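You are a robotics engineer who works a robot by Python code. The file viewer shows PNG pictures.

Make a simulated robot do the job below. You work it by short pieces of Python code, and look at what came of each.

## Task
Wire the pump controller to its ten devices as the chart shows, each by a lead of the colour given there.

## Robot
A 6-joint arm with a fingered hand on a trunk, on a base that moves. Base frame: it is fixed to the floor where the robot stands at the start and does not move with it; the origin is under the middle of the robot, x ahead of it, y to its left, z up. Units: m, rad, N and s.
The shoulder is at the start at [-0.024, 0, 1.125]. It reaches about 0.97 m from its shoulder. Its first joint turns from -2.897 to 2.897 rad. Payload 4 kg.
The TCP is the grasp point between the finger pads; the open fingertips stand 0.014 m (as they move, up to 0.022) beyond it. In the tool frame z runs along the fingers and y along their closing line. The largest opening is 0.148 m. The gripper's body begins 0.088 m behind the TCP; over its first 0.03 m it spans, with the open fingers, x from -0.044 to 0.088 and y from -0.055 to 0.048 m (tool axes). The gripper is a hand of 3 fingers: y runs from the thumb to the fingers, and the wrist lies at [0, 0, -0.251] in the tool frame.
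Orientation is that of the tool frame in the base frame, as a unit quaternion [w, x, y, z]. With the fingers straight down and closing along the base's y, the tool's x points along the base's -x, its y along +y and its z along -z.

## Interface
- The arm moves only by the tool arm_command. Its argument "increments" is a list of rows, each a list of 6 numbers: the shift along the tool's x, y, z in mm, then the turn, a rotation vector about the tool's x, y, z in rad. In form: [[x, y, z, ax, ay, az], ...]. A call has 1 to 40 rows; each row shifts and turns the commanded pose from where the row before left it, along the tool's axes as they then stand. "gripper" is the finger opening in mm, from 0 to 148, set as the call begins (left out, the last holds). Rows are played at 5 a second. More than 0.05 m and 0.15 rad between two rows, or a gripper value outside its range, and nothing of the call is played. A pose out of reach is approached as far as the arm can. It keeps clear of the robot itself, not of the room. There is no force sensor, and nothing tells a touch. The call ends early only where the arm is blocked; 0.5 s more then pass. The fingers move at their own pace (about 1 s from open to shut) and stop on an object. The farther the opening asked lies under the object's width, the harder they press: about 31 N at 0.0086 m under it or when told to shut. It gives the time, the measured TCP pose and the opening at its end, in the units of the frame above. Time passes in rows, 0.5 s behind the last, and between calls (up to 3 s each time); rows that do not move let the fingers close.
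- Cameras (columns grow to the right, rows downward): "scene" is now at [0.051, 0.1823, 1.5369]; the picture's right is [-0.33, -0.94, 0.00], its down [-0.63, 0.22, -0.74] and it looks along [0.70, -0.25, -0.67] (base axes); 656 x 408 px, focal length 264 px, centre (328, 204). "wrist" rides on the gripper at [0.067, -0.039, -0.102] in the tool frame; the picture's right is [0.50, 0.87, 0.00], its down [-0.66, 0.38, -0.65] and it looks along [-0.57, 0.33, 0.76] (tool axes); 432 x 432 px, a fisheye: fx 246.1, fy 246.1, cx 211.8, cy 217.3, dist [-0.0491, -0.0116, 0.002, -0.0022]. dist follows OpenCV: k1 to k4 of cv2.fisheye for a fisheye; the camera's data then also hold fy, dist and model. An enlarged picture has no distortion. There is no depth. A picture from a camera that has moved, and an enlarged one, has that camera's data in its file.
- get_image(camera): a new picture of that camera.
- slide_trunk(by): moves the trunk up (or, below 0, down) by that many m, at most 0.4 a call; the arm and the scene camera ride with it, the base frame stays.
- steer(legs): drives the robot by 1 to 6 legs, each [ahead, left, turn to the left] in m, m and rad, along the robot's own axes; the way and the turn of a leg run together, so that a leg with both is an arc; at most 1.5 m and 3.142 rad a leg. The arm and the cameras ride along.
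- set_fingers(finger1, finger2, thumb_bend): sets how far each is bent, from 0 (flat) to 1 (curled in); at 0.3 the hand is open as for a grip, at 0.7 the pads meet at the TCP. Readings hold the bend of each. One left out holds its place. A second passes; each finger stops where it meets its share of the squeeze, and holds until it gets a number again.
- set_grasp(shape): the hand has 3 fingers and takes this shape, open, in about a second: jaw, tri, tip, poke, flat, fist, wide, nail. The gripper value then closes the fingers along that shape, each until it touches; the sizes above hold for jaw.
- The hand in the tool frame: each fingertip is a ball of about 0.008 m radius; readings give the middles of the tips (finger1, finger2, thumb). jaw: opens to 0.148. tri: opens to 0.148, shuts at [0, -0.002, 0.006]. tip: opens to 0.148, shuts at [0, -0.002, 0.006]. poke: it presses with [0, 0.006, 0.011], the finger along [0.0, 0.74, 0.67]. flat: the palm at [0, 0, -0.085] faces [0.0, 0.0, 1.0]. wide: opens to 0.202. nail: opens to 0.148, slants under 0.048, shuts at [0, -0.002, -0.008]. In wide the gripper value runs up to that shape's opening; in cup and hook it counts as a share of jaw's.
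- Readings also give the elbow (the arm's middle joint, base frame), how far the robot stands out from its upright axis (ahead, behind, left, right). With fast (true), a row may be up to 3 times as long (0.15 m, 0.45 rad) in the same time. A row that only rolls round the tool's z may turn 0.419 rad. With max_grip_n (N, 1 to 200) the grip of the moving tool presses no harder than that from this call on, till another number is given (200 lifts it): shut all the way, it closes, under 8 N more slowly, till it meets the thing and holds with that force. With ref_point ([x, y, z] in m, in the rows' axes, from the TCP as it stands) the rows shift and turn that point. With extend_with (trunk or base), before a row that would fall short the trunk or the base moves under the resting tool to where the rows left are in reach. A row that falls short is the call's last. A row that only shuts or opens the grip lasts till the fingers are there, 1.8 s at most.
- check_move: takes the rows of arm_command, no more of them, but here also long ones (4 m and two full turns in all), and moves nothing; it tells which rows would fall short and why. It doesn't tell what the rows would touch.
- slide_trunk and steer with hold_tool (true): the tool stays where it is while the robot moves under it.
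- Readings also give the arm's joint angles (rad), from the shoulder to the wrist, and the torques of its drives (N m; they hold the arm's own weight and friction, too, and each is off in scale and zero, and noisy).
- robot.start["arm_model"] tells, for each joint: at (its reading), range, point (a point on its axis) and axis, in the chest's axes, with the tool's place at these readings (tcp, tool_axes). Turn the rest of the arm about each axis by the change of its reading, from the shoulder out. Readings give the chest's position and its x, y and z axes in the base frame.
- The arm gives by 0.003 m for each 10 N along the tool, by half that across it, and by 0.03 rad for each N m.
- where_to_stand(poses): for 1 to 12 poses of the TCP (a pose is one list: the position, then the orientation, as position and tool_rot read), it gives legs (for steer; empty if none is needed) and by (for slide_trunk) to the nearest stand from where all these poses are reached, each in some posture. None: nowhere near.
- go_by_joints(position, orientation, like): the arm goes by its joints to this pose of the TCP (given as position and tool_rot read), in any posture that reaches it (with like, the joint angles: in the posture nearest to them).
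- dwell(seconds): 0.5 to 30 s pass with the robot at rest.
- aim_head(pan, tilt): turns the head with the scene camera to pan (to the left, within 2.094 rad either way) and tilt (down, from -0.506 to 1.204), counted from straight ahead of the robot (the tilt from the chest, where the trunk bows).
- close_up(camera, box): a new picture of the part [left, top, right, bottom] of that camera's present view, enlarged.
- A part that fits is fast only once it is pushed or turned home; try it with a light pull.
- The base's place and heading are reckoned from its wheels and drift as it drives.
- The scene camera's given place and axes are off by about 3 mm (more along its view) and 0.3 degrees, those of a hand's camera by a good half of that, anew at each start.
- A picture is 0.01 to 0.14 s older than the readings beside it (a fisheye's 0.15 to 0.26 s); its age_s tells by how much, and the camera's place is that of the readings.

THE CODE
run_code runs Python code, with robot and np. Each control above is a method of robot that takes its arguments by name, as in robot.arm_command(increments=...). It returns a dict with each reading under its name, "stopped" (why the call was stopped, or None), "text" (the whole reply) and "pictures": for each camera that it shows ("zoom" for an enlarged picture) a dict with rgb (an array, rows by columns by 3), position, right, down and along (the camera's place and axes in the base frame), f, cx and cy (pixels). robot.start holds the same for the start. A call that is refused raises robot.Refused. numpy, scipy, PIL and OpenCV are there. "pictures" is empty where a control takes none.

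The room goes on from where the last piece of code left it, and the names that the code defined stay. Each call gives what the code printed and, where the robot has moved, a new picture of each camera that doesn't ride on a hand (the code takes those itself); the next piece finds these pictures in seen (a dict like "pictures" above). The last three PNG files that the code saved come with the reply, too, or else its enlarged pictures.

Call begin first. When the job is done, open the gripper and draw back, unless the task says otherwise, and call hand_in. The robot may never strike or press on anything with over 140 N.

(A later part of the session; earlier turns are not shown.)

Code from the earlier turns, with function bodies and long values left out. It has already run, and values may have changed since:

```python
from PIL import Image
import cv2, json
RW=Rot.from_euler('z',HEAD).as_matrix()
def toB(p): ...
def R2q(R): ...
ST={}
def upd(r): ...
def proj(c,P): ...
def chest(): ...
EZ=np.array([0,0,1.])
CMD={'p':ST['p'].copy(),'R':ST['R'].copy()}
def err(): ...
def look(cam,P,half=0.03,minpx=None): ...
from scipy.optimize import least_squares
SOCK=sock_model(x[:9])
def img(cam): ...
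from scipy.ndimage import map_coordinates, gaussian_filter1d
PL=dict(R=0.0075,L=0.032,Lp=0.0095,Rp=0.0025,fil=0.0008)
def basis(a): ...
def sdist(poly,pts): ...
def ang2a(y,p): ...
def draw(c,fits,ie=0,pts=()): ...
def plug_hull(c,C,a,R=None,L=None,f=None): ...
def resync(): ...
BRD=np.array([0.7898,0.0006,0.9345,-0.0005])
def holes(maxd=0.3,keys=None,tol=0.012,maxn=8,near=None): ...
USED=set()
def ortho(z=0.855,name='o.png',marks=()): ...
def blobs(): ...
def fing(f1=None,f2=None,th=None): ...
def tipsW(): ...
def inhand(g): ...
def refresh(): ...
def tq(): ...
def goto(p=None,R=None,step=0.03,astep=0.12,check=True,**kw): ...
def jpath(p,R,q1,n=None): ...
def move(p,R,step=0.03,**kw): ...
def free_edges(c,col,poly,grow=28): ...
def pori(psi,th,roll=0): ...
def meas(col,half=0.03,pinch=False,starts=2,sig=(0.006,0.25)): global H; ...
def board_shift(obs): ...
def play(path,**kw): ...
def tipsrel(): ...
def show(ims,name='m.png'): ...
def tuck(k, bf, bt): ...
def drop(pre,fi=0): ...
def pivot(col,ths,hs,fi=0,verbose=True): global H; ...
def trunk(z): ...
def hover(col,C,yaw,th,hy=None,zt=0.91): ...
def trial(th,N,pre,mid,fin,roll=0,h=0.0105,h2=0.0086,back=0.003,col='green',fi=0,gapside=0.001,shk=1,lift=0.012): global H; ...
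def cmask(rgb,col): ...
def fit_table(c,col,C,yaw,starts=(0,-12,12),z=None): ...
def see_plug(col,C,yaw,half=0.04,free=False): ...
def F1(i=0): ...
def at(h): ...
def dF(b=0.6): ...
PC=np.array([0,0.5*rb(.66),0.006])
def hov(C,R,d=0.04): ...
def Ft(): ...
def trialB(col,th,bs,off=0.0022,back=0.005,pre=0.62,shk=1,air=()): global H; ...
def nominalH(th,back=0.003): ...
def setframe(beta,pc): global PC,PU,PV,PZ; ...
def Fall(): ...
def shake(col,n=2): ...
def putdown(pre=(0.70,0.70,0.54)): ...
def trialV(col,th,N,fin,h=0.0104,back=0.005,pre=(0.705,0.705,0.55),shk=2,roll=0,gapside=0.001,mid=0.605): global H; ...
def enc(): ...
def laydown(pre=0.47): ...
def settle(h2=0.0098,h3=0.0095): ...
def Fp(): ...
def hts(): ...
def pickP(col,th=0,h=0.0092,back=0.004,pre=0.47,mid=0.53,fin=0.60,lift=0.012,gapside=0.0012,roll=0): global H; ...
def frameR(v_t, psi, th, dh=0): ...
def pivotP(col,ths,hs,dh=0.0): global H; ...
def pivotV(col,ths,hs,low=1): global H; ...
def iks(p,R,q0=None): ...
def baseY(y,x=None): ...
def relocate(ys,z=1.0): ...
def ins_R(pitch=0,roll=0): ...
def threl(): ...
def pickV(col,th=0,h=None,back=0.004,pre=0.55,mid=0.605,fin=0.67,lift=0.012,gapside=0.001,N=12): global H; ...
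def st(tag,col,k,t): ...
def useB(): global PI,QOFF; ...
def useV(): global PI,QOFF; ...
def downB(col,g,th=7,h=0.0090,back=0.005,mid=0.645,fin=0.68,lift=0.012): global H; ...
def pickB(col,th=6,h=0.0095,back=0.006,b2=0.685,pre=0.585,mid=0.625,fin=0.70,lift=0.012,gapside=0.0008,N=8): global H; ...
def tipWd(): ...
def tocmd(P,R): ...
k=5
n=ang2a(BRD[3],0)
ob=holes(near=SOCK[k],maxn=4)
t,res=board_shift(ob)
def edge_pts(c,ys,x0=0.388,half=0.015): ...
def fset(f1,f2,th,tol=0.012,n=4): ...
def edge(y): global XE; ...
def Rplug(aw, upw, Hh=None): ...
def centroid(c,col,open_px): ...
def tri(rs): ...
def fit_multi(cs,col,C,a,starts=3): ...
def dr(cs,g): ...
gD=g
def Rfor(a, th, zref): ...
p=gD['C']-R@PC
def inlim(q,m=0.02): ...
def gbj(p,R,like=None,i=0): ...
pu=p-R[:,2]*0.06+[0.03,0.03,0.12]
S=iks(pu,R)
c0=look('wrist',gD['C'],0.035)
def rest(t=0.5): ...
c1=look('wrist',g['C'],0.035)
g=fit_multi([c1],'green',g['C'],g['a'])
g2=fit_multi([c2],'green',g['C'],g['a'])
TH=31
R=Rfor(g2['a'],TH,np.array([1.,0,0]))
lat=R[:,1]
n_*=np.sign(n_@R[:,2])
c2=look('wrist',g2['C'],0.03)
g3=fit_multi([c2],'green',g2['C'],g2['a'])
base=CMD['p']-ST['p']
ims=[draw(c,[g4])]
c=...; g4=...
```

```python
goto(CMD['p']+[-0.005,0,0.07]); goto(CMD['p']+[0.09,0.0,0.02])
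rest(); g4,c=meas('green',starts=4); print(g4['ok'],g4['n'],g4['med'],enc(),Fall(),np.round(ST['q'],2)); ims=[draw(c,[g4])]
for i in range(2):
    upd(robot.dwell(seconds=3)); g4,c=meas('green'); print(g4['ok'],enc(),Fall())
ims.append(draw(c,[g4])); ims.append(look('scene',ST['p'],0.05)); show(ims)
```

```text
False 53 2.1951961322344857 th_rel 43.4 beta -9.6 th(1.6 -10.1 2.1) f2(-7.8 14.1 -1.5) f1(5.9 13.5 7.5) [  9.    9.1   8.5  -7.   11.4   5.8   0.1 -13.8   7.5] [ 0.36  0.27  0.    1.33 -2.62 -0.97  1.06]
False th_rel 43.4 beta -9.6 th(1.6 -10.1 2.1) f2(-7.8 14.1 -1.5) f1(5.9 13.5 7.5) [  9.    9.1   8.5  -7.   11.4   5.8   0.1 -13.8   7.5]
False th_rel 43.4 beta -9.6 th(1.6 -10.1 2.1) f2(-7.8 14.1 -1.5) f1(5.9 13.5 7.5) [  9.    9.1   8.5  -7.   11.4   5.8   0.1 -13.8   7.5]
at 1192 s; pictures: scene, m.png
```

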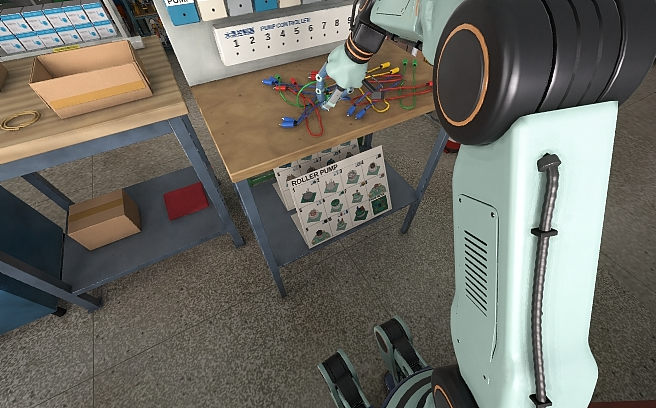

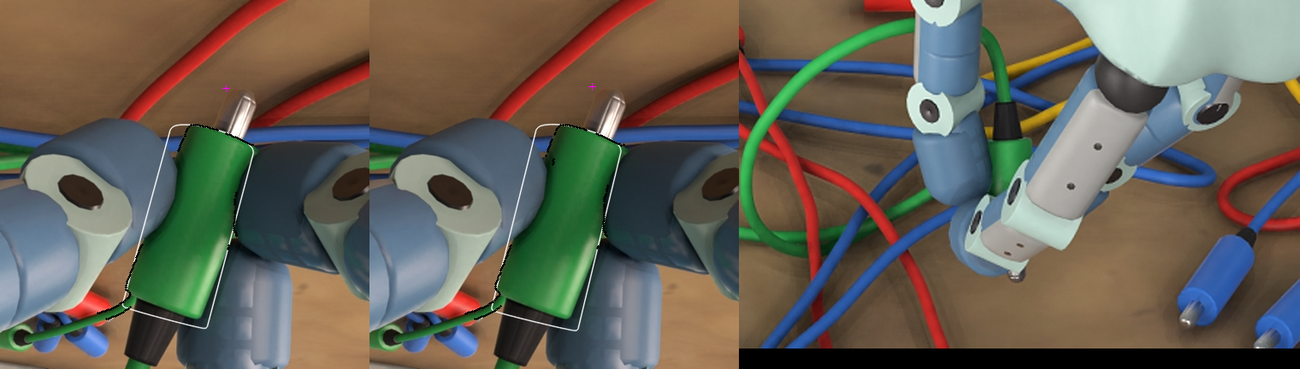

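```python
def fit_hand2(c,col,H0,starts=4,contact=True,sig=(0.006,0.35),grow=45):
    C=ST['p']+ST['R']@H0[0]; a=ST['R']@H0[1]; e1,e2=basis(a); T=tipsW()
    E=free_edges(c,col,plug_hull(c,C,a),grow)
    def un(x): v=a+x[3]*e1+x[4]*e2; return x[:3],v/np.linalg.norm(v)
    if len(E)<8: return dict(C=C,a=a,yaw=0,pitch=0,R=PL['R'],L=PL['L'],n=0,med=9,E=[E],sd=np.ones(5),ok=False)
    def res(x):
        CC,aa=un(x); o=[sdist(plug_hull(c,CC,aa),E),(CC-C)/sig[0],x[3:]/sig[1]]
        if contact: o.append((np.linalg.norm(np.cross(T-CC,aa),axis=1)-0.013)/0.0012)
        return np.concatenate(o)
    best=None; rs=np.random.RandomState(0)
    for i in range(starts):
        x=np.r_[C,0,0]+(i>0)*rs.randn(5)*[.003,.003,.003,.2,.2]
        for fs in (4,1.5,0.6):
            s=least_squares(res,x,loss='cauchy',f_scale=fs,x_scale=[1e-3]*3+[.05]*2,max_nfev=25); x=s.x
        if best is None or s.cost<best.cost: best=s
    CC,aa=un(best.x); rr=np.abs(best.fun[:len(E)]); n=int((rr<1.2).sum())
    cov=np.linalg.inv(best.jac.T@best.jac+1e-6*np.eye(5))*0.5**2
    return dict(C=CC.copy(),a=aa,yaw=np.degrees(np.arctan2(aa[1],aa[0])),pitch=np.degrees(np.arcsin(aa[2])),R=PL['R'],L=PL['L'],n=n,med=float(np.median(rr)),E=[E],sd=np.sqrt(np.diag(cov))*[1e3,1e3,1e3,57.3,57.3],ok=n>40 and n>0.45*len(E))
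t=np.radians(55); H0=(np.array([0.001,-0.001,0.008]),np.array([np.cos(t),0,np.sin(t)]))
c=look('wrist',ST['p']+ST['R']@(H0[0]+H0[1]*0.004),0.028)
g4=fit_hand2(c,'green',H0,starts=8); H=inhand(g4); print(g4['ok'],g4['n'],len(g4['E'][0]),g4['med'],g4['sd'],enc(),H)
im=draw(c,[g4]); Image.fromarray(cv2.resize(np.array(im),None,fx=2,fy=2)).save('m.png')
```

```text
False 53 136 2.047682471327576 [0.2958 0.1598 0.163  0.7067 1.6507] th_rel 45.2 beta -9.7 th(4.9 -9.4 -6.3) f2(-4.3 14.8 -10.1) f1(9.1 14.1 -0.7) (array([ 0.002 , -0.0038,  0.0004]), array([ 0.6998, -0.1196,  0.7043]))
at 1192 s; pictures: m.png
```

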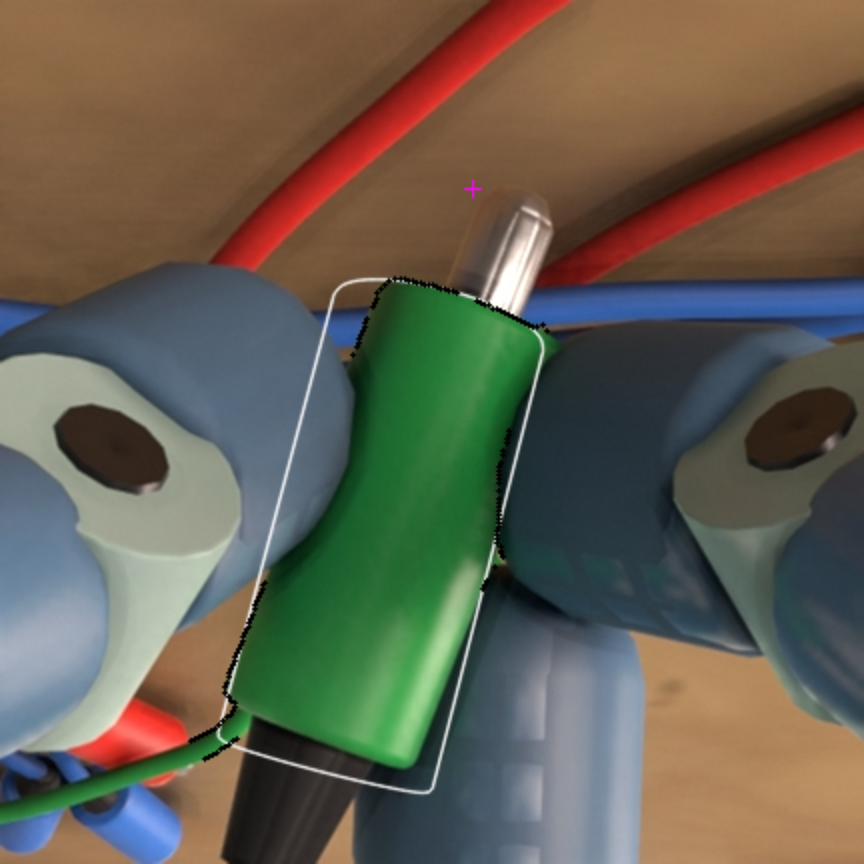

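```python
RAD=[np.array([0.866,0.5,0]),np.array([-0.866,0.5,0]),np.array([0,-1.,0])]
def occ_mask(c,which=(0,2),rad=0.0098):
    m=np.zeros(c['rgb'].shape[:2],np.uint8); F=np.array(ST['r']['fingertips'])
    for k in which:
        for s in np.linspace(0,0.03,13):
            P=ST['p']+ST['R']@(F[k]+s*(RAD[k]*0.68-EZ*0.73)); uv=proj(c,P)[0]-.5; d=(P-c['position'])@c['along']
            cv2.circle(m,tuple(np.round(uv).astype(int)),int((rad+min(s,0.008)*0.25)*c['f']/d),1,-1)
    return m
def all_edges(c,col,poly,dist,occ=None,grow=45):
    rgb=c['rgb']; m0=cv2.morphologyEx(cmask(rgb,col),cv2.MORPH_CLOSE,np.ones((5,5),np.uint8)); m0=cv2.morphologyEx(m0,cv2.MORPH_OPEN,np.ones((3,3),np.uint8))
    k=int(0.0052*c['f']/dist)|1; mo=cv2.morphologyEx(m0,cv2.MORPH_OPEN,cv2.getStructuringElement(cv2.MORPH_ELLIPSE,(k,k)))
    t=np.zeros_like(m0); cv2.fillConvexPoly(t,np.round(poly).astype(np.int32),1)
    n,lab=cv2.connectedComponents(mo); cnt=np.bincount(lab[t>0],minlength=n); cnt[0]=0
    if cnt.max()<50: return np.zeros((0,2))
    mo=np.isin(lab,np.nonzero(cnt>0.2*cnt.max())[0]).astype(np.uint8); near=cv2.dilate(mo,np.ones((7,7),np.uint8))
    cs,_=cv2.findContours(m0,cv2.RETR_LIST,cv2.CHAIN_APPROX_NONE); f=rgb.astype(float); ks=np.arange(-5,5.01,.5); out=[]
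    for cc in cs:
        P=cc[:,0].astype(float)
        if len(P)<100: continue
        S=gaussian_filter1d(P,3,axis=0,mode='wrap'); d=np.roll(S,-2,0)-np.roll(S,2,0); N=np.c_[-d[:,1],d[:,0]]; N/=np.linalg.norm(N,axis=1)[:,None]+1e-9
        for p,nn in zip(S[::3],N[::3]):
            if p.min()<9 or p[0]>rgb.shape[1]-10 or p[1]>rgb.shape[0]-10: continue
            u,v=np.round(p).astype(int)
            if not near[v,u] or (occ is not None and occ[v,u]): continue
            xy=p+np.outer(ks,nn); pr=np.array([map_coordinates(f[...,ch],xy.T[::-1],order=1) for ch in range(3)])
            g=np.linalg.norm(gaussian_filter1d(pr,1.5,axis=1,order=1,mode='nearest'),axis=0); j=4+np.argmax(g[4:17]); den=g[j-1]-2*g[j]+g[j+1]
            if g[j]<2.5: continue
            out.append(p+nn*(ks[j]+.5*(np.clip(.5*(g[j-1]-g[j+1])/den,-1,1) if den<0 else 0)))
    out=np.array(out).reshape(-1,2)+.5
    return out[np.abs(sdist(poly,out))<grow] if len(out) else out
def fit_hand2(c,col,H0,starts=3,contact=True,sig=(0.006,0.35),grow=45):
    C=ST['p']+ST['R']@H0[0]; a=ST['R']@H0[1]; e1,e2=basis(a); T=tipsW()
    E=all_edges(c,col,plug_hull(c,C,a),np.linalg.norm(C-c['position']),occ_mask(c),grow)
    def un(x): v=a+x[3]*e1+x[4]*e2; return x[:3],v/np.linalg.norm(v)
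    if len(E)<8: return dict(C=C,a=a,yaw=0,pitch=0,R=PL['R'],L=PL['L'],n=0,med=9,E=[E],sd=np.ones(5),ok=False)
    def res(x):
        CC,aa=un(x); o=[sdist(plug_hull(c,CC,aa),E),(CC-C)/sig[0],x[3:]/sig[1]]
        if contact: o.append((np.linalg.norm(np.cross(T-CC,aa),axis=1)-0.013)/0.0012)
        return np.concatenate(o)
    best=None; rs=np.random.RandomState(0)
    for i in range(starts):
        x=np.r_[C,0,0]+(i>0)*rs.randn(5)*[.003,.003,.003,.25,.25]
        for fs in (4,1.5,0.6):
            s=least_squares(res,x,loss='cauchy',f_scale=fs,x_scale=[1e-3]*3+[.05]*2,max_nfev=25); x=s.x
        if best is None or s.cost<best.cost: best=s
    CC,aa=un(best.x); rr=np.abs(best.fun[:len(E)]); n=int((rr<1.2).sum())
    cov=np.linalg.inv(best.jac.T@best.jac+1e-6*np.eye(5))*0.5**2
    return dict(C=CC.copy(),a=aa,yaw=np.degrees(np.arctan2(aa[1],aa[0])),pitch=np.degrees(np.arcsin(aa[2])),R=PL['R'],L=PL['L'],n=n,med=float(np.median(rr)),E=[E],sd=np.sqrt(np.diag(cov))*[1e3,1e3,1e3,57.3,57.3],ok=n>35 and n>0.5*len(E))
def meas(col,half=0.028,starts=2,**kw):
    global H
    refresh(); c=look('wrist',ST['p']+ST['R']@(H[0]+H[1]*0.003),half); g=fit_hand2(c,col,H,starts,**kw)
    if g['ok']: H=inhand(g)
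    return g,c
t=np.radians(32); H=(np.array([0.001,-0.001,0.008]),np.array([np.cos(t),0,np.sin(t)]))
g4,c=meas('green',starts=5); print(g4['ok'],g4['n'],len(g4['E'][0]),g4['med'],g4['sd'],enc(),H)
im=np.array(draw(c,[g4])); cs_,_=cv2.findContours(occ_mask(c),cv2.RETR_LIST,cv2.CHAIN_APPROX_NONE); cv2.drawContours(im,cs_,-1,(255,255,0),1); Image.fromarray(cv2.resize(im,None,fx=2,fy=2)).save('m.png')
```

```text
True 112 114 0.36718183462447485 [0.0973 0.0443 0.0567 0.4165 0.4736] th_rel 33.6 beta -3.6 th(1.5 -12.4 -0.2) f2(-6.7 12.4 -2.7) f1(8.2 10.9 3.9) (array([-0.0005, -0.0013,  0.0069]), array([ 0.832 , -0.0529,  0.5522]))
at 1192 s; pictures: m.png
```

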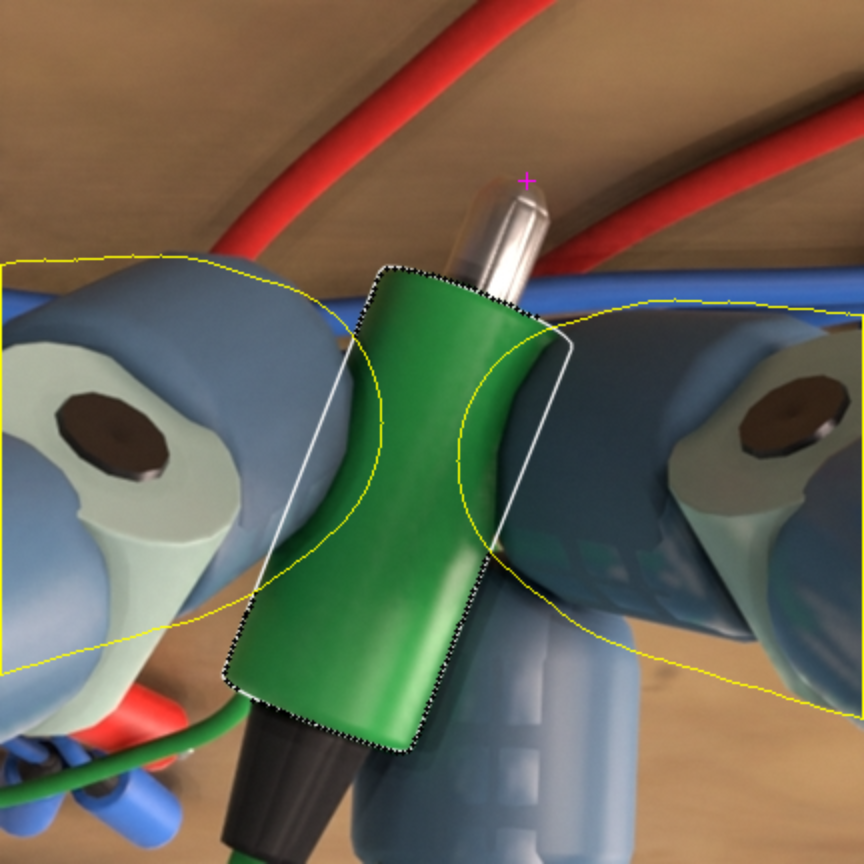

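```python
move([0.50,0.10,0.97],pori(150,10)); print(np.round(ST['q'],2))
upd(robot.steer(legs=[[0.2,0,0]],hold_tool=True)); resync()
move([0.56,0.10,0.97],pori(70,10)); move([0.62,0.08,0.96],pori(0,35))
g4,c=meas('green'); print(g4['ok'],enc(),Fall(),np.round(ST['q'],2))
k=4; n=ang2a(BRD[3],0); R=ins_R(5); goto(tocmd(SOCK[k]-n*0.04,R),R); rest()
g4,c=meas('green'); print(g4['ok'],enc(),Fall())
ob=holes(near=SOCK[k],maxn=5); t,res=board_shift(ob); print([o[0] for o in ob],t*1e3,res)
show([draw(c,[g4]),img('wrist'),look('scene',SOCK[k]+[-0.03,0,0.03],0.08)])
```

```text
Traceback (most recent call last):
  File "code118", line 1, in <module>
    move([0.50,0.10,0.97],pori(150,10)); print(np.round(ST['q'],2))
    ~~~~^^^^^^^^^^^^^^^^^^^^^^^^^^^^^^^
  File "code37", line 56, in move
    if not sols: raise RuntimeError('no IK %s'%p)
                 ^^^^^^^^^^^^^^^^^^^^^^^^^^^^^^^^
RuntimeError: no IK [0.5  0.1  0.97]
at 1192 s; pictures: none, as the robot has not moved
```

```python
print(CMD['p'],chest()[0])
upd(robot.steer(legs=[[0.12,0,0]],hold_tool=True)); resync(); print(np.round(ST['q'],2))
move([0.50,0.10,0.97],pori(150,10)); print(np.round(ST['q'],2))
upd(robot.steer(legs=[[0.10,0,0]],hold_tool=True)); resync()
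move([0.56,0.10,0.97],pori(70,10)); move([0.62,0.08,0.96],pori(0,35))
g4,c=meas('green'); print(g4['ok'],enc(),Fall(),np.round(ST['q'],2))
k=4; n=ang2a(BRD[3],0); R=ins_R(5); goto(tocmd(SOCK[k]-n*0.04,R),R); rest()
g4,c=meas('green'); print(g4['ok'],enc(),Fall())
ob=holes(near=SOCK[k],maxn=5); t,res=board_shift(ob); print([o[0] for o in ob],t*1e3,res)
show([draw(c,[g4]),img('wrist'),look('scene',SOCK[k]+[-0.03,0,0.03],0.08)])
```

```text
[0.4558 0.1039 0.9211] [-0.2193  0.2249  0.8861]
[ 0.47 -0.02  0.    1.78 -2.51 -0.9   0.85]
Traceback (most recent call last):
  File "code119", line 3, in <module>
    move([0.50,0.10,0.97],pori(150,10)); print(np.round(ST['q'],2))
    ~~~~^^^^^^^^^^^^^^^^^^^^^^^^^^^^^^^
  File "code37", line 60, in move
    if path is None: raise RuntimeError('no joint path')
                     ^^^^^^^^^^^^^^^^^^^^^^^^^^^^^^^^^^^
RuntimeError: no joint path
at 1195 s; pictures: scene
```

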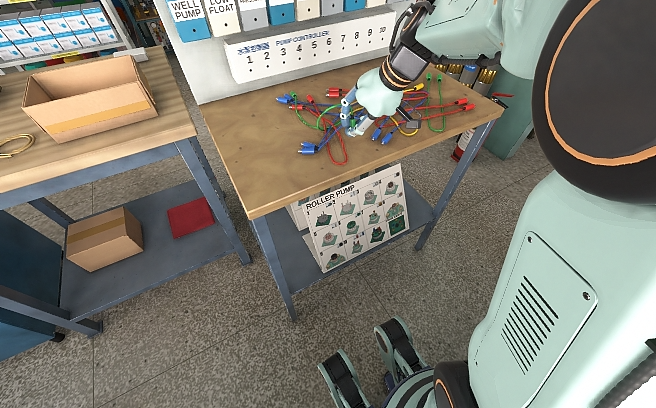

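```python
goto([0.62,0.10,0.98]); move([0.57,0.10,0.98],pori(150,10)); print(np.round(ST['q'],2))
upd(robot.steer(legs=[[0.10,0,0]],hold_tool=True)); resync()
move([0.58,0.10,0.97],pori(70,10)); move([0.64,0.08,0.96],pori(0,35))
g4,c=meas('green'); print(g4['ok'],enc(),Fall(),np.round(ST['q'],2))
k=4; n=ang2a(BRD[3],0); R=ins_R(5); goto(tocmd(SOCK[k]-n*0.04,R),R); rest()
g4,c=meas('green'); print(g4['ok'],enc(),Fall())
ob=holes(near=SOCK[k],maxn=5); t,res=board_shift(ob); print([o[0] for o in ob],t*1e3,res)
show([draw(c,[g4]),img('wrist'),look('scene',SOCK[k]+[-0.03,0,0.03],0.08)])
```

```text
Traceback (most recent call last):
  File "code120", line 1, in <module>
    goto([0.62,0.10,0.98]); move([0.57,0.10,0.98],pori(150,10)); print(np.round(ST['q'],2))
                            ~~~~^^^^^^^^^^^^^^^^^^^^^^^^^^^^^^^
  File "code37", line 56, in move
    if not sols: raise RuntimeError('no IK %s'%p)
                 ^^^^^^^^^^^^^^^^^^^^^^^^^^^^^^^^
RuntimeError: no IK [0.57 0.1  0.98]
at 1197 s; pictures: scene
```

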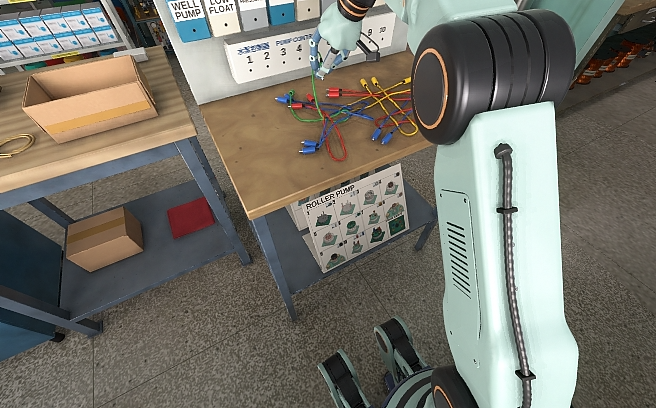

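```python
S=iks(CMD['p'],CMD['R']); print(np.round(ST['q'],2),[np.round(s,2) for s in S])
s=[x for x in S if x[5]>0][0]; path=jpath(CMD['p'].copy(),CMD['R'].copy(),s); print(None if path is None else len(path))
play(path); print(np.round(ST['q'],2))
upd(robot.steer(legs=[[0.10,0,0]],hold_tool=True)); resync()
move([0.58,0.10,0.96],pori(90,10)); move([0.64,0.08,0.96],pori(0,35))
g4,c=meas('green'); print(g4['ok'],enc(),Fall(),np.round(ST['q'],2))
k=4; n=ang2a(BRD[3],0); R=ins_R(5); goto(tocmd(SOCK[k]-n*0.04,R),R); rest()
g4,c=meas('green'); print(g4['ok'],enc(),Fall())
ob=holes(near=SOCK[k],maxn=5); t,res=board_shift(ob); print([o[0] for o in ob],t*1e3,res)
show([draw(c,[g4]),img('wrist'),look('scene',SOCK[k]+[-0.03,0,0.03],0.08)])
```

```text
[ 0.35  0.4   0.    0.93 -2.7  -1.2   1.22] [array([ 0.35,  0.39,  0.  ,  0.94,  0.44,  1.19, -1.93]), array([ 0.35,  0.39,  0.  ,  0.94, -2.7 , -1.19,  1.21])]
29
[ 0.35  0.4   0.    0.93  0.44  1.2  -1.93]
True th_rel 40.9 beta -5.2 th(2.4 -11.4 0.1) f2(-5.3 11.2 -4.6) f1(7.8 10.6 5.7) [  9.    9.1   8.5  -7.6  10.6   7.7   0.1 -12.5   8.2] [0.37 0.05 0.   1.58 0.43 0.73 0.99]
True th_rel 41.2 beta -5.2 th(2.3 -11.7 0.5) f2(-5.4 11.0 -4.2) f1(7.7 10.3 6.2) [  9.    9.1   8.5  -7.6  10.6   7.7   0.1 -12.5   8.2]
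[4, 3, 5, 6, 7] [ 0.8949  1.9837 -0.1436] [np.float64(0.2), np.float64(0.54), np.float64(0.03), np.float64(0.29), np.float64(0.5)]
at 1215 s; pictures: scene, m.png
```

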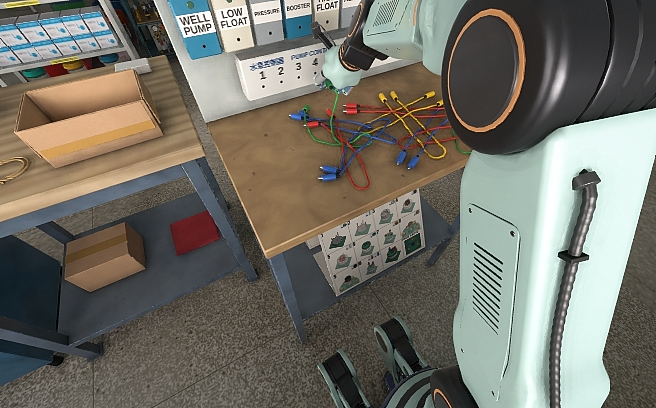

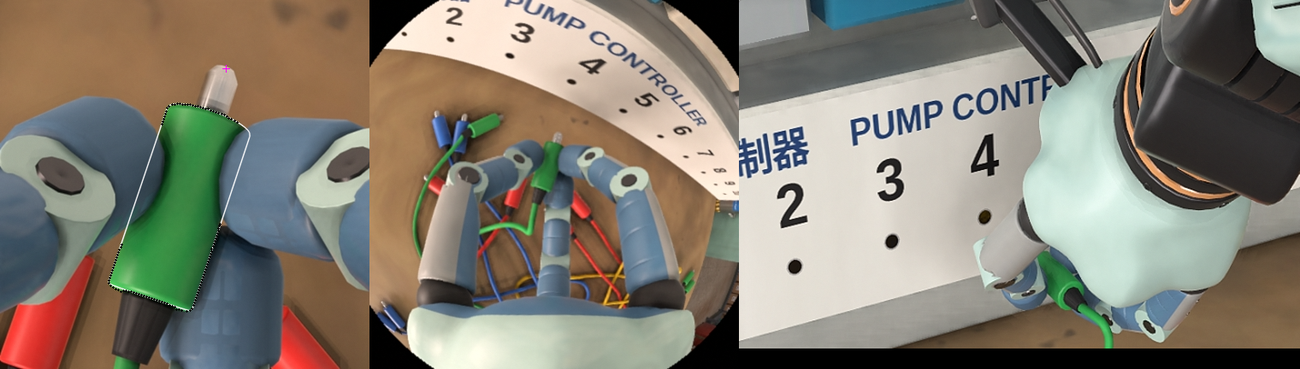

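```python
def rel(Hk):
    n=ang2a(BRD[3],0); l=np.array([-n[1],n[0],0]); d=tipWd()-Hk; a=ST['R']@H[1]
    return np.array([d@n,d@l,d[2]])*1e3, np.degrees([np.arcsin(a@l),np.arcsin(a[2])])
def rep(tag,col,Hk,wait=0.5):
    if wait: upd(robot.dwell(seconds=wait))
    g,c=meas(col,starts=1); d,an=rel(Hk); e,ea=err()
    print(tag,g['ok'],'tip',np.round(d,1),'ang',np.round(an,1),'err',np.round(e,1),'H',np.round(H[0]*1e3,1),'th %.1f'%threl(),np.round(tq()[[1,3,5]],1))
    return draw(c,[g],pts=[Hk])
def seat(Hk,d,pitch=None,step=0.01):
    n=ang2a(BRD[3],0); R=CMD['R'] if pitch is None else ins_R(pitch)
    base=CMD['p']-ST['p']; goto(tocmd(Hk+n*d,R)+base,R,step=step)
Hk=SOCK[4]+t
seat(Hk,-0.018,1); ims=[rep('a','green',Hk)]
ob=holes(near=SOCK[4],maxn=4); t2,res=board_shift(ob); print([o[0] for o in ob],t2*1e3,res)
if len(ob)>=2: Hk=SOCK[4]+t2
seat(Hk,-0.005,1); ims.append(rep('b','green',Hk)); seat(Hk,-0.002); ims.append(rep('c','green',Hk))
ims.append(look('scene',Hk,0.025)); show(ims)
```

```text
a True tip [-16.    0.3  -0.1] ang [-0.1  1.1] err [-0.9 -0.5 -0. ] H [-1.5 -0.7  7.8] th 41.3 [-20.6  -7.9  -0.8]
[4, 3, 5, 2] [ 0.4325  1.611  -0.3013] [np.float64(0.21), np.float64(0.16), np.float64(0.44), np.float64(0.48)]
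b True tip [-5.4  0.1 -0.5] ang [-0.   1.4] err [-1.1 -0.5 -1. ] H [-1.3 -0.7  7.5] th 41.0 [-21.1  -8.1  -0.7]
c True tip [-1.3  1.2  0.7] ang [0.2 1.4] err [-0.4  0.6 -0.5] H [-1.3 -0.8  7.4] th 40.9 [-21.1  -8.3  -0.7]
at 1218 s; pictures: scene, m.png
```

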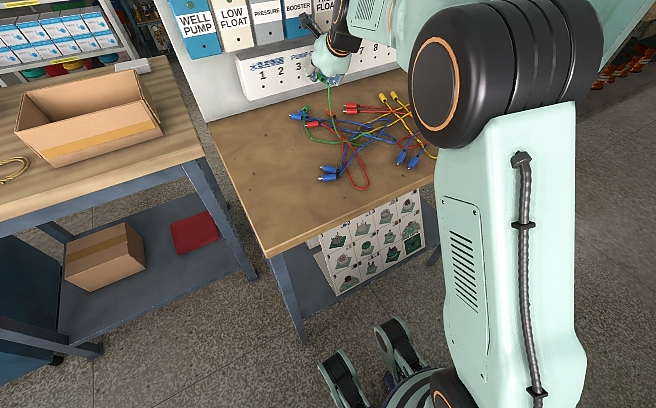

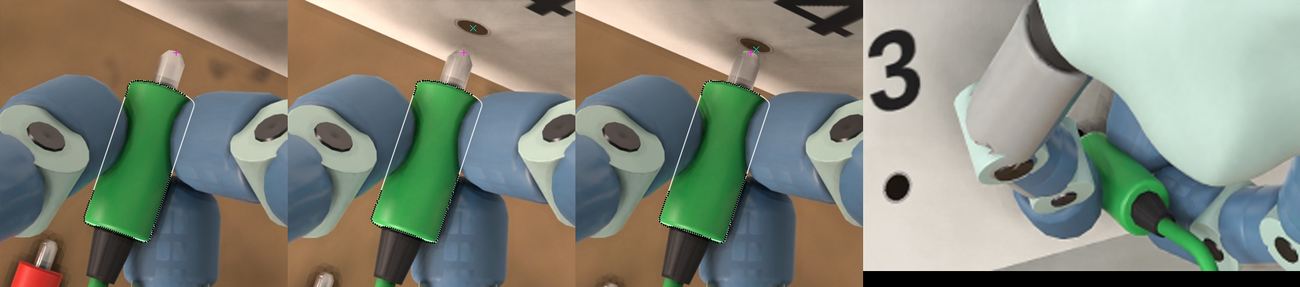

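```python
n=ang2a(BRD[3],0); ims=[]
goto(CMD['p']+[0,-0.0011,-0.0005]+n*0.002,check=False); ims.append(rep('d','green',Hk))
for i in range(4):
    goto(CMD['p']+n*0.0025,check=False); ims.append(rep('e%d'%i,'green',Hk))
    if abs(err()[0][0])>4: break
ims.append(look('scene',Hk,0.025)); show(ims)
```

```text
d True tip [0.3 1.  1.4] ang [1.3 1.4] err [-0.8  1.   0.6] H [-1.3 -0.8  7.4] th 41.0 [-20.8  -8.   -0.8]
e0 True tip [2.1 0.5 0.7] ang [0.8 1. ] err [-1.2  0.8  0.3] H [-1.6 -0.7  7.3] th 41.3 [-20.4  -8.8  -1.1]
e1 True tip [3.1 0.8 0.9] ang [1.6 0.7] err [-2.3  0.8  0.5] H [-1.8 -0.6  6.9] th 41.7 [-20.7  -9.3  -1.5]
e2 True tip [3.3 0.5 0. ] ang [1. 0.] err [-4.1  1.   0. ] H [-2.2 -0.4  6.7] th 42.2 [-20.6  -9.7  -1.9]
at 1222 s; pictures: scene, m.png
```

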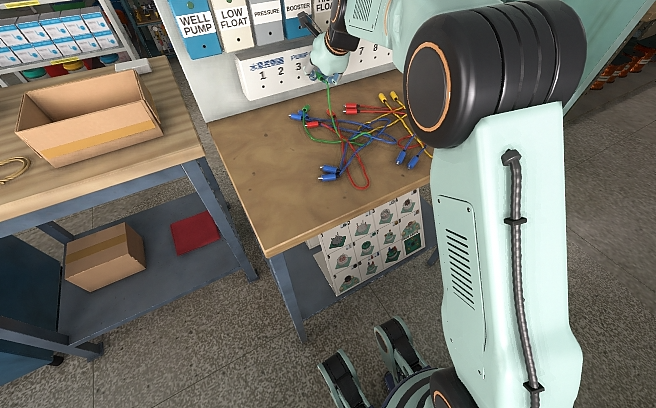

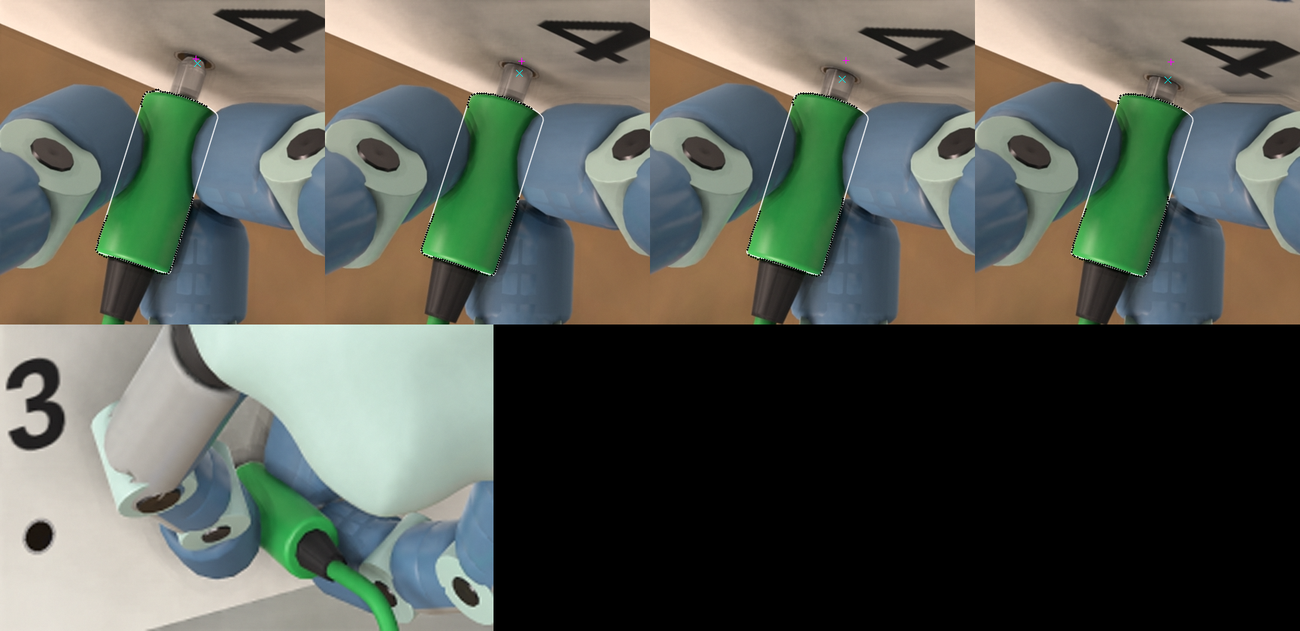

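```python
ims=[]; print(Fall())
for i in range(4):
    goto(CMD['p']+n*0.002,check=False); ims.append(rep('f%d'%i,'green',Hk)); print(Fall())
    if abs(err()[0][0])>8: break
ims=ims[-2:]+[img('wrist'),look('scene',Hk,0.04)]; show(ims)
```

```text
[  8.4   9.1   8.1  -8.6  12.7   6.7   0.1 -12.5   8.2]
f0 True tip [5.4 0.3 0.3] ang [ 1.2 -0.3] err [-3.1  0.8  0.7] H [-3.  -0.3  6.2] th 42.5 [-20.2 -10.   -2.2]
[  7.5  10.3   7.1  -8.6  12.7   6.7   0.1 -12.5   8.2]
f1 True tip [4.9 1.5 0.7] ang [ 2.1 -0.2] err [-4.2  1.4  0.8] H [-4.  -0.4  5.2] th 42.3 [-20.   -9.8  -2.2]
[  6.7   8.8   7.3  -8.6  12.7   6.7   0.1 -12.5   8.2]
f2 True tip [6.4 1.7 2.2] ang [ 2.2 -0.5] err [-3.4  1.4  2.4] H [-4.9 -0.4  4.3] th 42.8 [-20.  -10.2  -2.5]
[  5.9   9.6   7.4  -9.7  11.1   7.6   0.1 -12.5   8.2]
f3 True tip [5.6 0.6 1.7] ang [ 1.7 -0.9] err [-5.3  0.6  2.1] H [-5.6 -0.4  3.7] th 43.1 [-19.3  -9.9  -2.5]
[  4.7  10.5   6.2  -9.7  11.1   7.6   0.1 -12.5   8.2]
at 1226 s; pictures: scene, m.png
```

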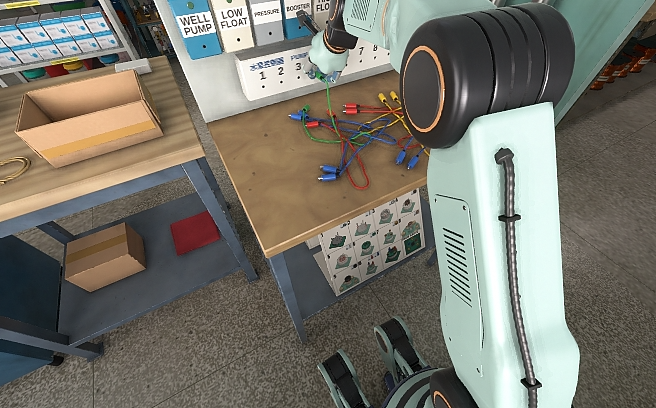

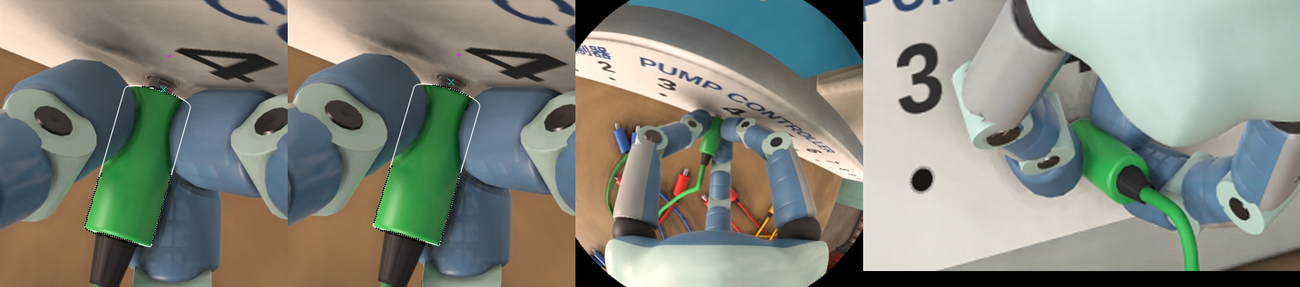

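```python
refresh(); c=look('wrist',Hk,0.012); im=cv2.resize(c['rgb'],None,fx=2,fy=2,interpolation=cv2.INTER_CUBIC); Image.fromarray(im).save('m.png')
print(c['position']-Hk,enc(),(tipsW()-Hk)*1e3)
```

```text
[-0.0327  0.0393  0.1306] th_rel 43.1 beta -7.7 th(8.4 -11.4 0.6) f2(-1.5 11.4 -5.7) f1(8.1 11.7 5.2) [[ -9.8638 -11.5822   7.0508]
 [-19.6076 -11.4542  -3.6601]
 [-10.3639  11.5331   2.6245]]
at 1226 s; pictures: m.png
```

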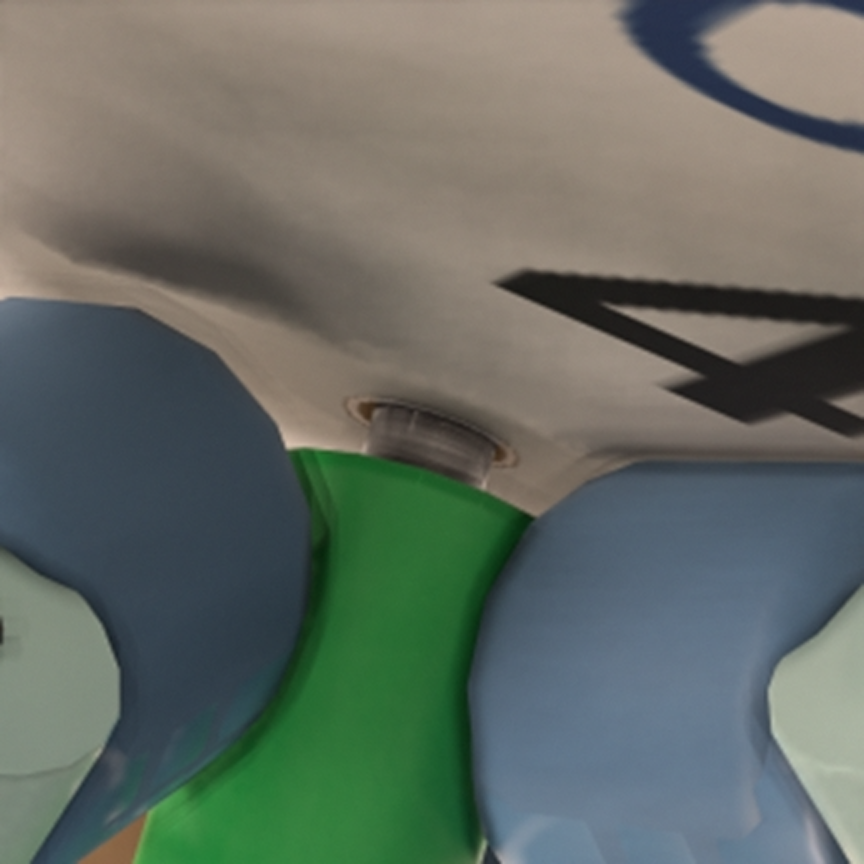

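```python
goto(CMD['p']-n*0.004+[0,0,-0.001],check=False); ims=[rep('g','green',Hk)]; print(Fall())
fing(0.60,0.60,0.58); print(Fall()); rest(); ims.append(look('wrist',Hk-n*0.015,0.03))
goto(CMD['p']-n*0.012,check=False); rest(); c=look('wrist',Hk-n*0.015,0.03); ims.append(c); ims.append(look('wrist',Hk,0.012)); ims.append(look('scene',Hk,0.04)); show(ims)
```

```text
g True tip [6.3 1.1 0.2] ang [ 1.1 -1. ] err [-1.5  1.4  2.3] H [-5.4 -0.3  4.8] th 43.5 [-19.2  -8.3  -1.3]
[  4.9   9.5   6.8  -9.7  11.1   7.6   0.1 -12.5   8.2]
[  8.8  11.6   3.4 -18.1  15.5   6.9  -0.1 -33.3   7.6]
at 1230 s; pictures: scene, m.png
```

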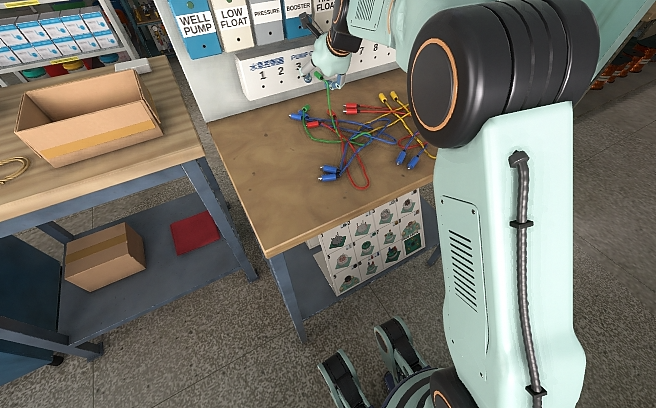

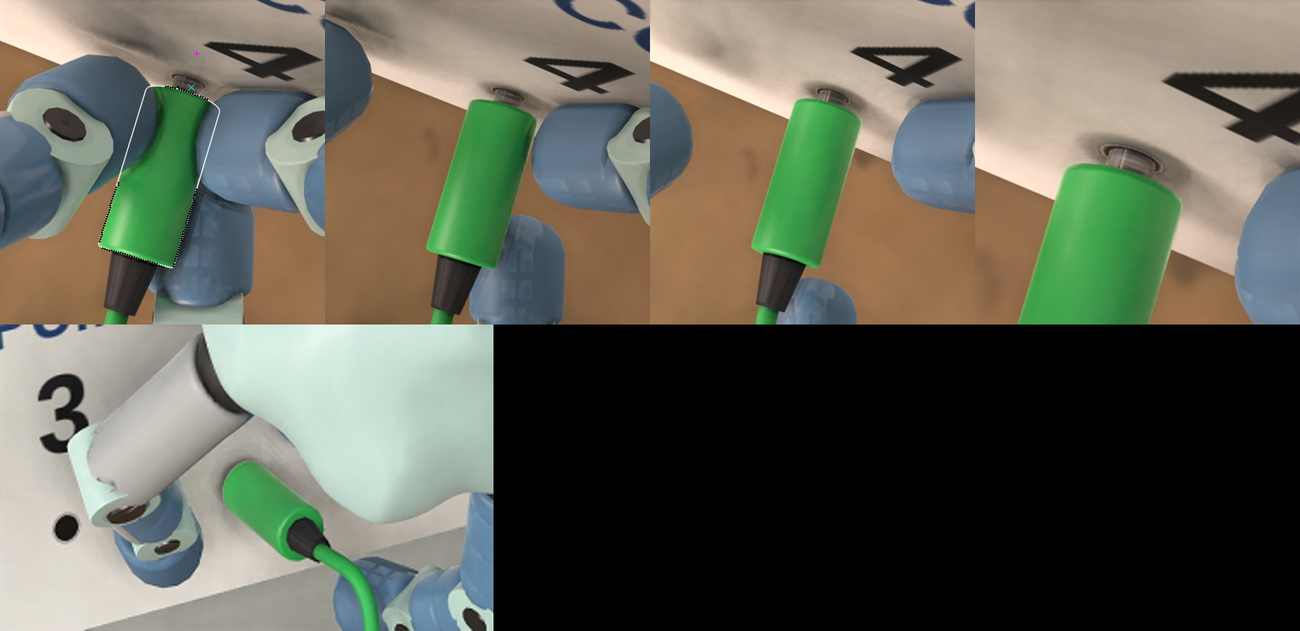

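```python
def seeIn(col,Hk,depth=0.006,which=(0,2)):
    n=ang2a(BRD[3],0); C=Hk+n*(depth-0.024); refresh(); c=look('wrist',C+n*0.003,0.028)
    g=fit_hand2(c,col,(ST['R'].T@(C-ST['p']),ST['R'].T@n),1,contact=False,sig=(0.003,0.05)); return g,c
g,c=seeIn('green',Hk); print(g['ok'],g['n'],(g['C']+g['a']*0.024-Hk)*1e3,g['a']); ims=[draw(c,[g],pts=[Hk])]
R=pori(np.degrees(BRD[3]),48); pc=np.array([0,-0.0085,0.006])
P=g['C']-n*0.008
goto(P-R@pc+R[:,1]*0.003,R,step=0.005); fset(0.705,0.705,0.58,tol=0.016,n=2); goto(P-R@pc-R[:,1]*0.002,R,step=0.005,max_grip_n=16); fing(None,None,0.72)
H=inhand(g); ims.append(rep('h','green',Hk)); print(Fall(),enc())
for i in range(5):
    goto(CMD['p']+n*0.002,check=False); im=rep('i%d'%i,'green',Hk); print(Fall())
    if abs(err()[0][0])>8: break
ims+= [im,look('wrist',Hk,0.012)]; show(ims)
```

```text
True 163 [ 6.489   0.3712 -1.5222] [ 0.9996  0.027  -0.0096]
h True tip [ 7.5  0.9 -0.9] ang [7.4 8.8] err [-1.5  0.2  0.3] H [ 4.7 -4.3 16.5] th 39.3 [-20.3  -9.   -1.1]
[  8.    6.1   6.   -8.2   5.3   7.5  -0.4 -17.6   9.4] th_rel 39.3 beta -9.1 th(-6.8 -14.2 2.3) f2(-16.8 7.6 -1.2) f1(-5.4 9.9 10.3)
i0 True tip [ 7.5  0.8 -1. ] ang [6.5 8.4] err [-2.9  0.3 -0. ] H [ 4.6 -4.4 15.8] th 39.7 [-20.   -9.5  -1.4]
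[  8.    6.1   6.   -7.1   3.7   7.   -0.4 -17.6   9.4]
i1 True tip [ 8.2 -0.1 -0.9] ang [5.  8.4] err [-3.3  0.2  1.1] H [ 3.2 -4.3 15.8] th 39.6 [-19.4 -10.4  -1.8]
[  6.5   6.1   4.6  -7.5   5.6   6.2  -0.4 -17.6   9.4]
i2 True tip [ 7.9 -0.3 -2.3] ang [5.4 6.1] err [-4.8 -0.3  0.6] H [ 2.6 -4.5 15. ] th 41.9 [-20.  -10.6  -2. ]
[  6.5   6.1   4.6  -7.8   4.3   6.9  -0.4 -17.6   9.4]
i3 True tip [ 9.6  0.9 -1.9] ang [6.  6.5] err [-4.1  0.8  0.2] H [ 2.4 -4.2 14. ] th 41.5 [-19.8 -10.3  -1.9]
[  6.6   6.    6.1  -7.8   4.3   6.9  -0.4 -17.6   9.4]
i4 True tip [12.   0.8 -1.5] ang [5.8 7. ] err [-3.8  0.9  0.6] H [ 2.3 -4.2 14.1] th 40.9 [-20.4 -10.4  -2. ]
[  6.6   6.    6.1  -7.8   4.3   6.9  -0.4 -17.6   9.4]
at 1241 s; pictures: scene, m.png
```

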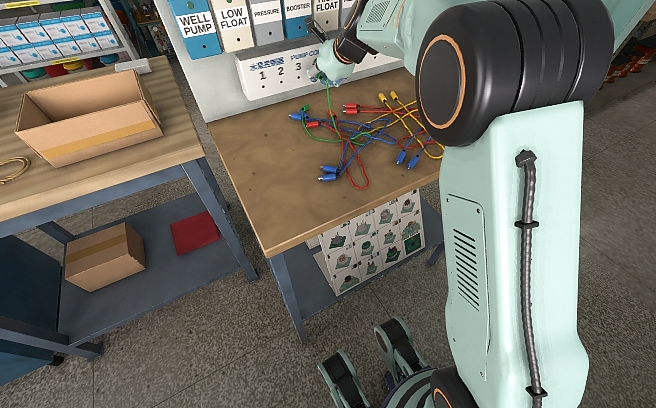

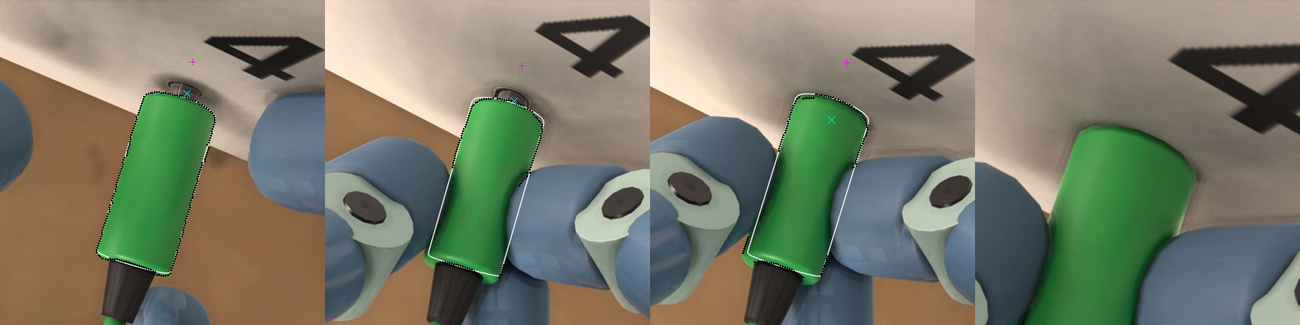

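```python
ims=[]
for i in range(3):
    goto(CMD['p']+n*0.002,check=False); im=rep('j%d'%i,'green',Hk); print(Fall())
    if abs(err()[0][0])>7: break
goto(CMD['p']-n*0.006,check=False); fing(0.60,0.60,0.58); goto(CMD['p']-n*0.006,check=False); rest()
g,c=seeIn('green',Hk,0.009); print(g['ok'],g['n'],(g['C']+g['a']*0.024-Hk)*1e3,g['a']); ims=[draw(c,[g],pts=[Hk])]
ims+= [look('wrist',Hk,0.012),look('scene',Hk,0.03)]; show(ims)
```

```text
j0 True tip [12.3  0.1 -2.5] ang [2.1 5.5] err [-4.7  1.3  0.3] H [ 1.7 -4.6 13.5] th 42.4 [-20.6 -11.6  -2.5]
[  6.    5.3   3.9  -7.8   2.3   7.4   0.3 -18.    9.4]
j1 True tip [12.  -0.3 -3.6] ang [1.6 4.9] err [-5.7  1.  -0.2] H [ 0.5 -4.7 12.7] th 43.0 [-21.5 -12.3  -2.7]
[  4.7   4.3   3.6  -9.2   3.3   7.4   0.3 -18.    9.4]
j2 True tip [12.1 -1.3 -3.7] ang [0.8 1.7] err [-4.   1.3  1. ] H [-1.9 -3.8  9.9] th 46.3 [-21.1 -11.4  -2.3]
[  4.3   5.5   4.1  -8.8   5.9   6.4  -0.2 -17.5   8.9]
True 122 [12.0695  0.3142  1.2015] [0.9779 0.0783 0.1937]
at 1247 s; pictures: scene, m.png
```

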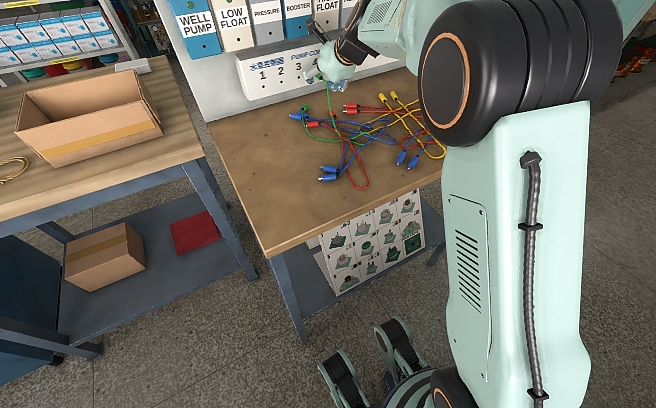

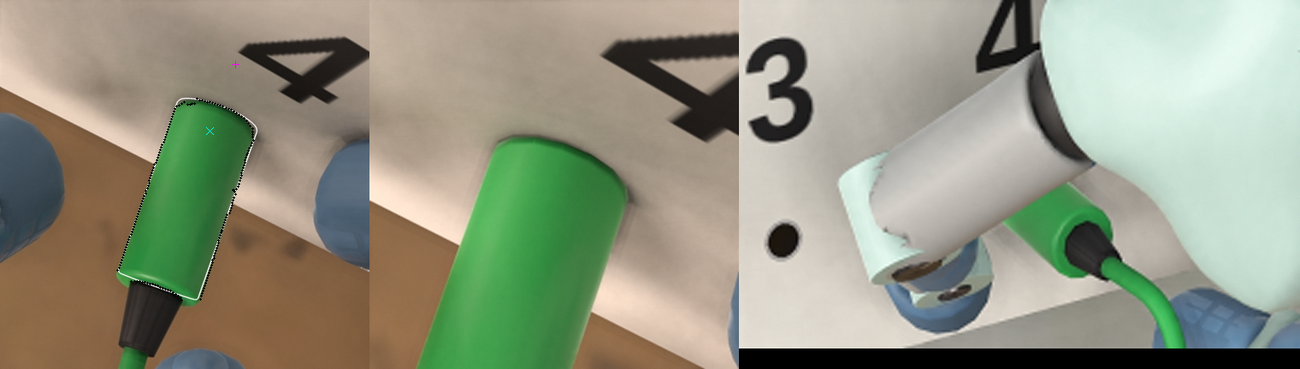

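```python
USED.add(4) if isinstance(USED,set) else USED.append(4)
goto(CMD['p']+[-0.02,0,0.04]); goto(CMD['p']+[-0.08,0,0.04])
def park():
    cp=chest()[0]; move([cp[0]+0.42,cp[1]-0.36,1.03],pori(-20,10))
def survey(do_park=True):
    if do_park: park()
    cp=chest()[0]; upd(robot.aim_head(pan=float(np.arctan2(0-cp[1]-0.17,0.62-cp[0])),tilt=0.8))
    ortho(); return blobs()
L=survey()
```

```text
red [0.689 0.147] 89 1826
red [ 0.481 -0.293] -84 1526
red [ 0.45 -0.29] -85 1385
blue [0.743 0.171] 29 1404
blue [0.517 0.188] 41 1214
blue [0.496 0.202] 74 1153
blue [0.474 0.018] 126 1016
blue [0.447 0.005] 117 1044
green [0.773 0.126] -34 968
green [ 0.645 -0.311] -47 1140
green [ 0.624 -0.337] -49 1151
yellow [ 0.714 -0.097] -23 1227
yellow [ 0.706 -0.134] -26 1352
yellow [ 0.657 -0.235] -71 1681
yellow [ 0.608 -0.239] -72 1451
yellow [ 0.6   -0.379] 15 731
at 1253 s; pictures: scene, o.png
```

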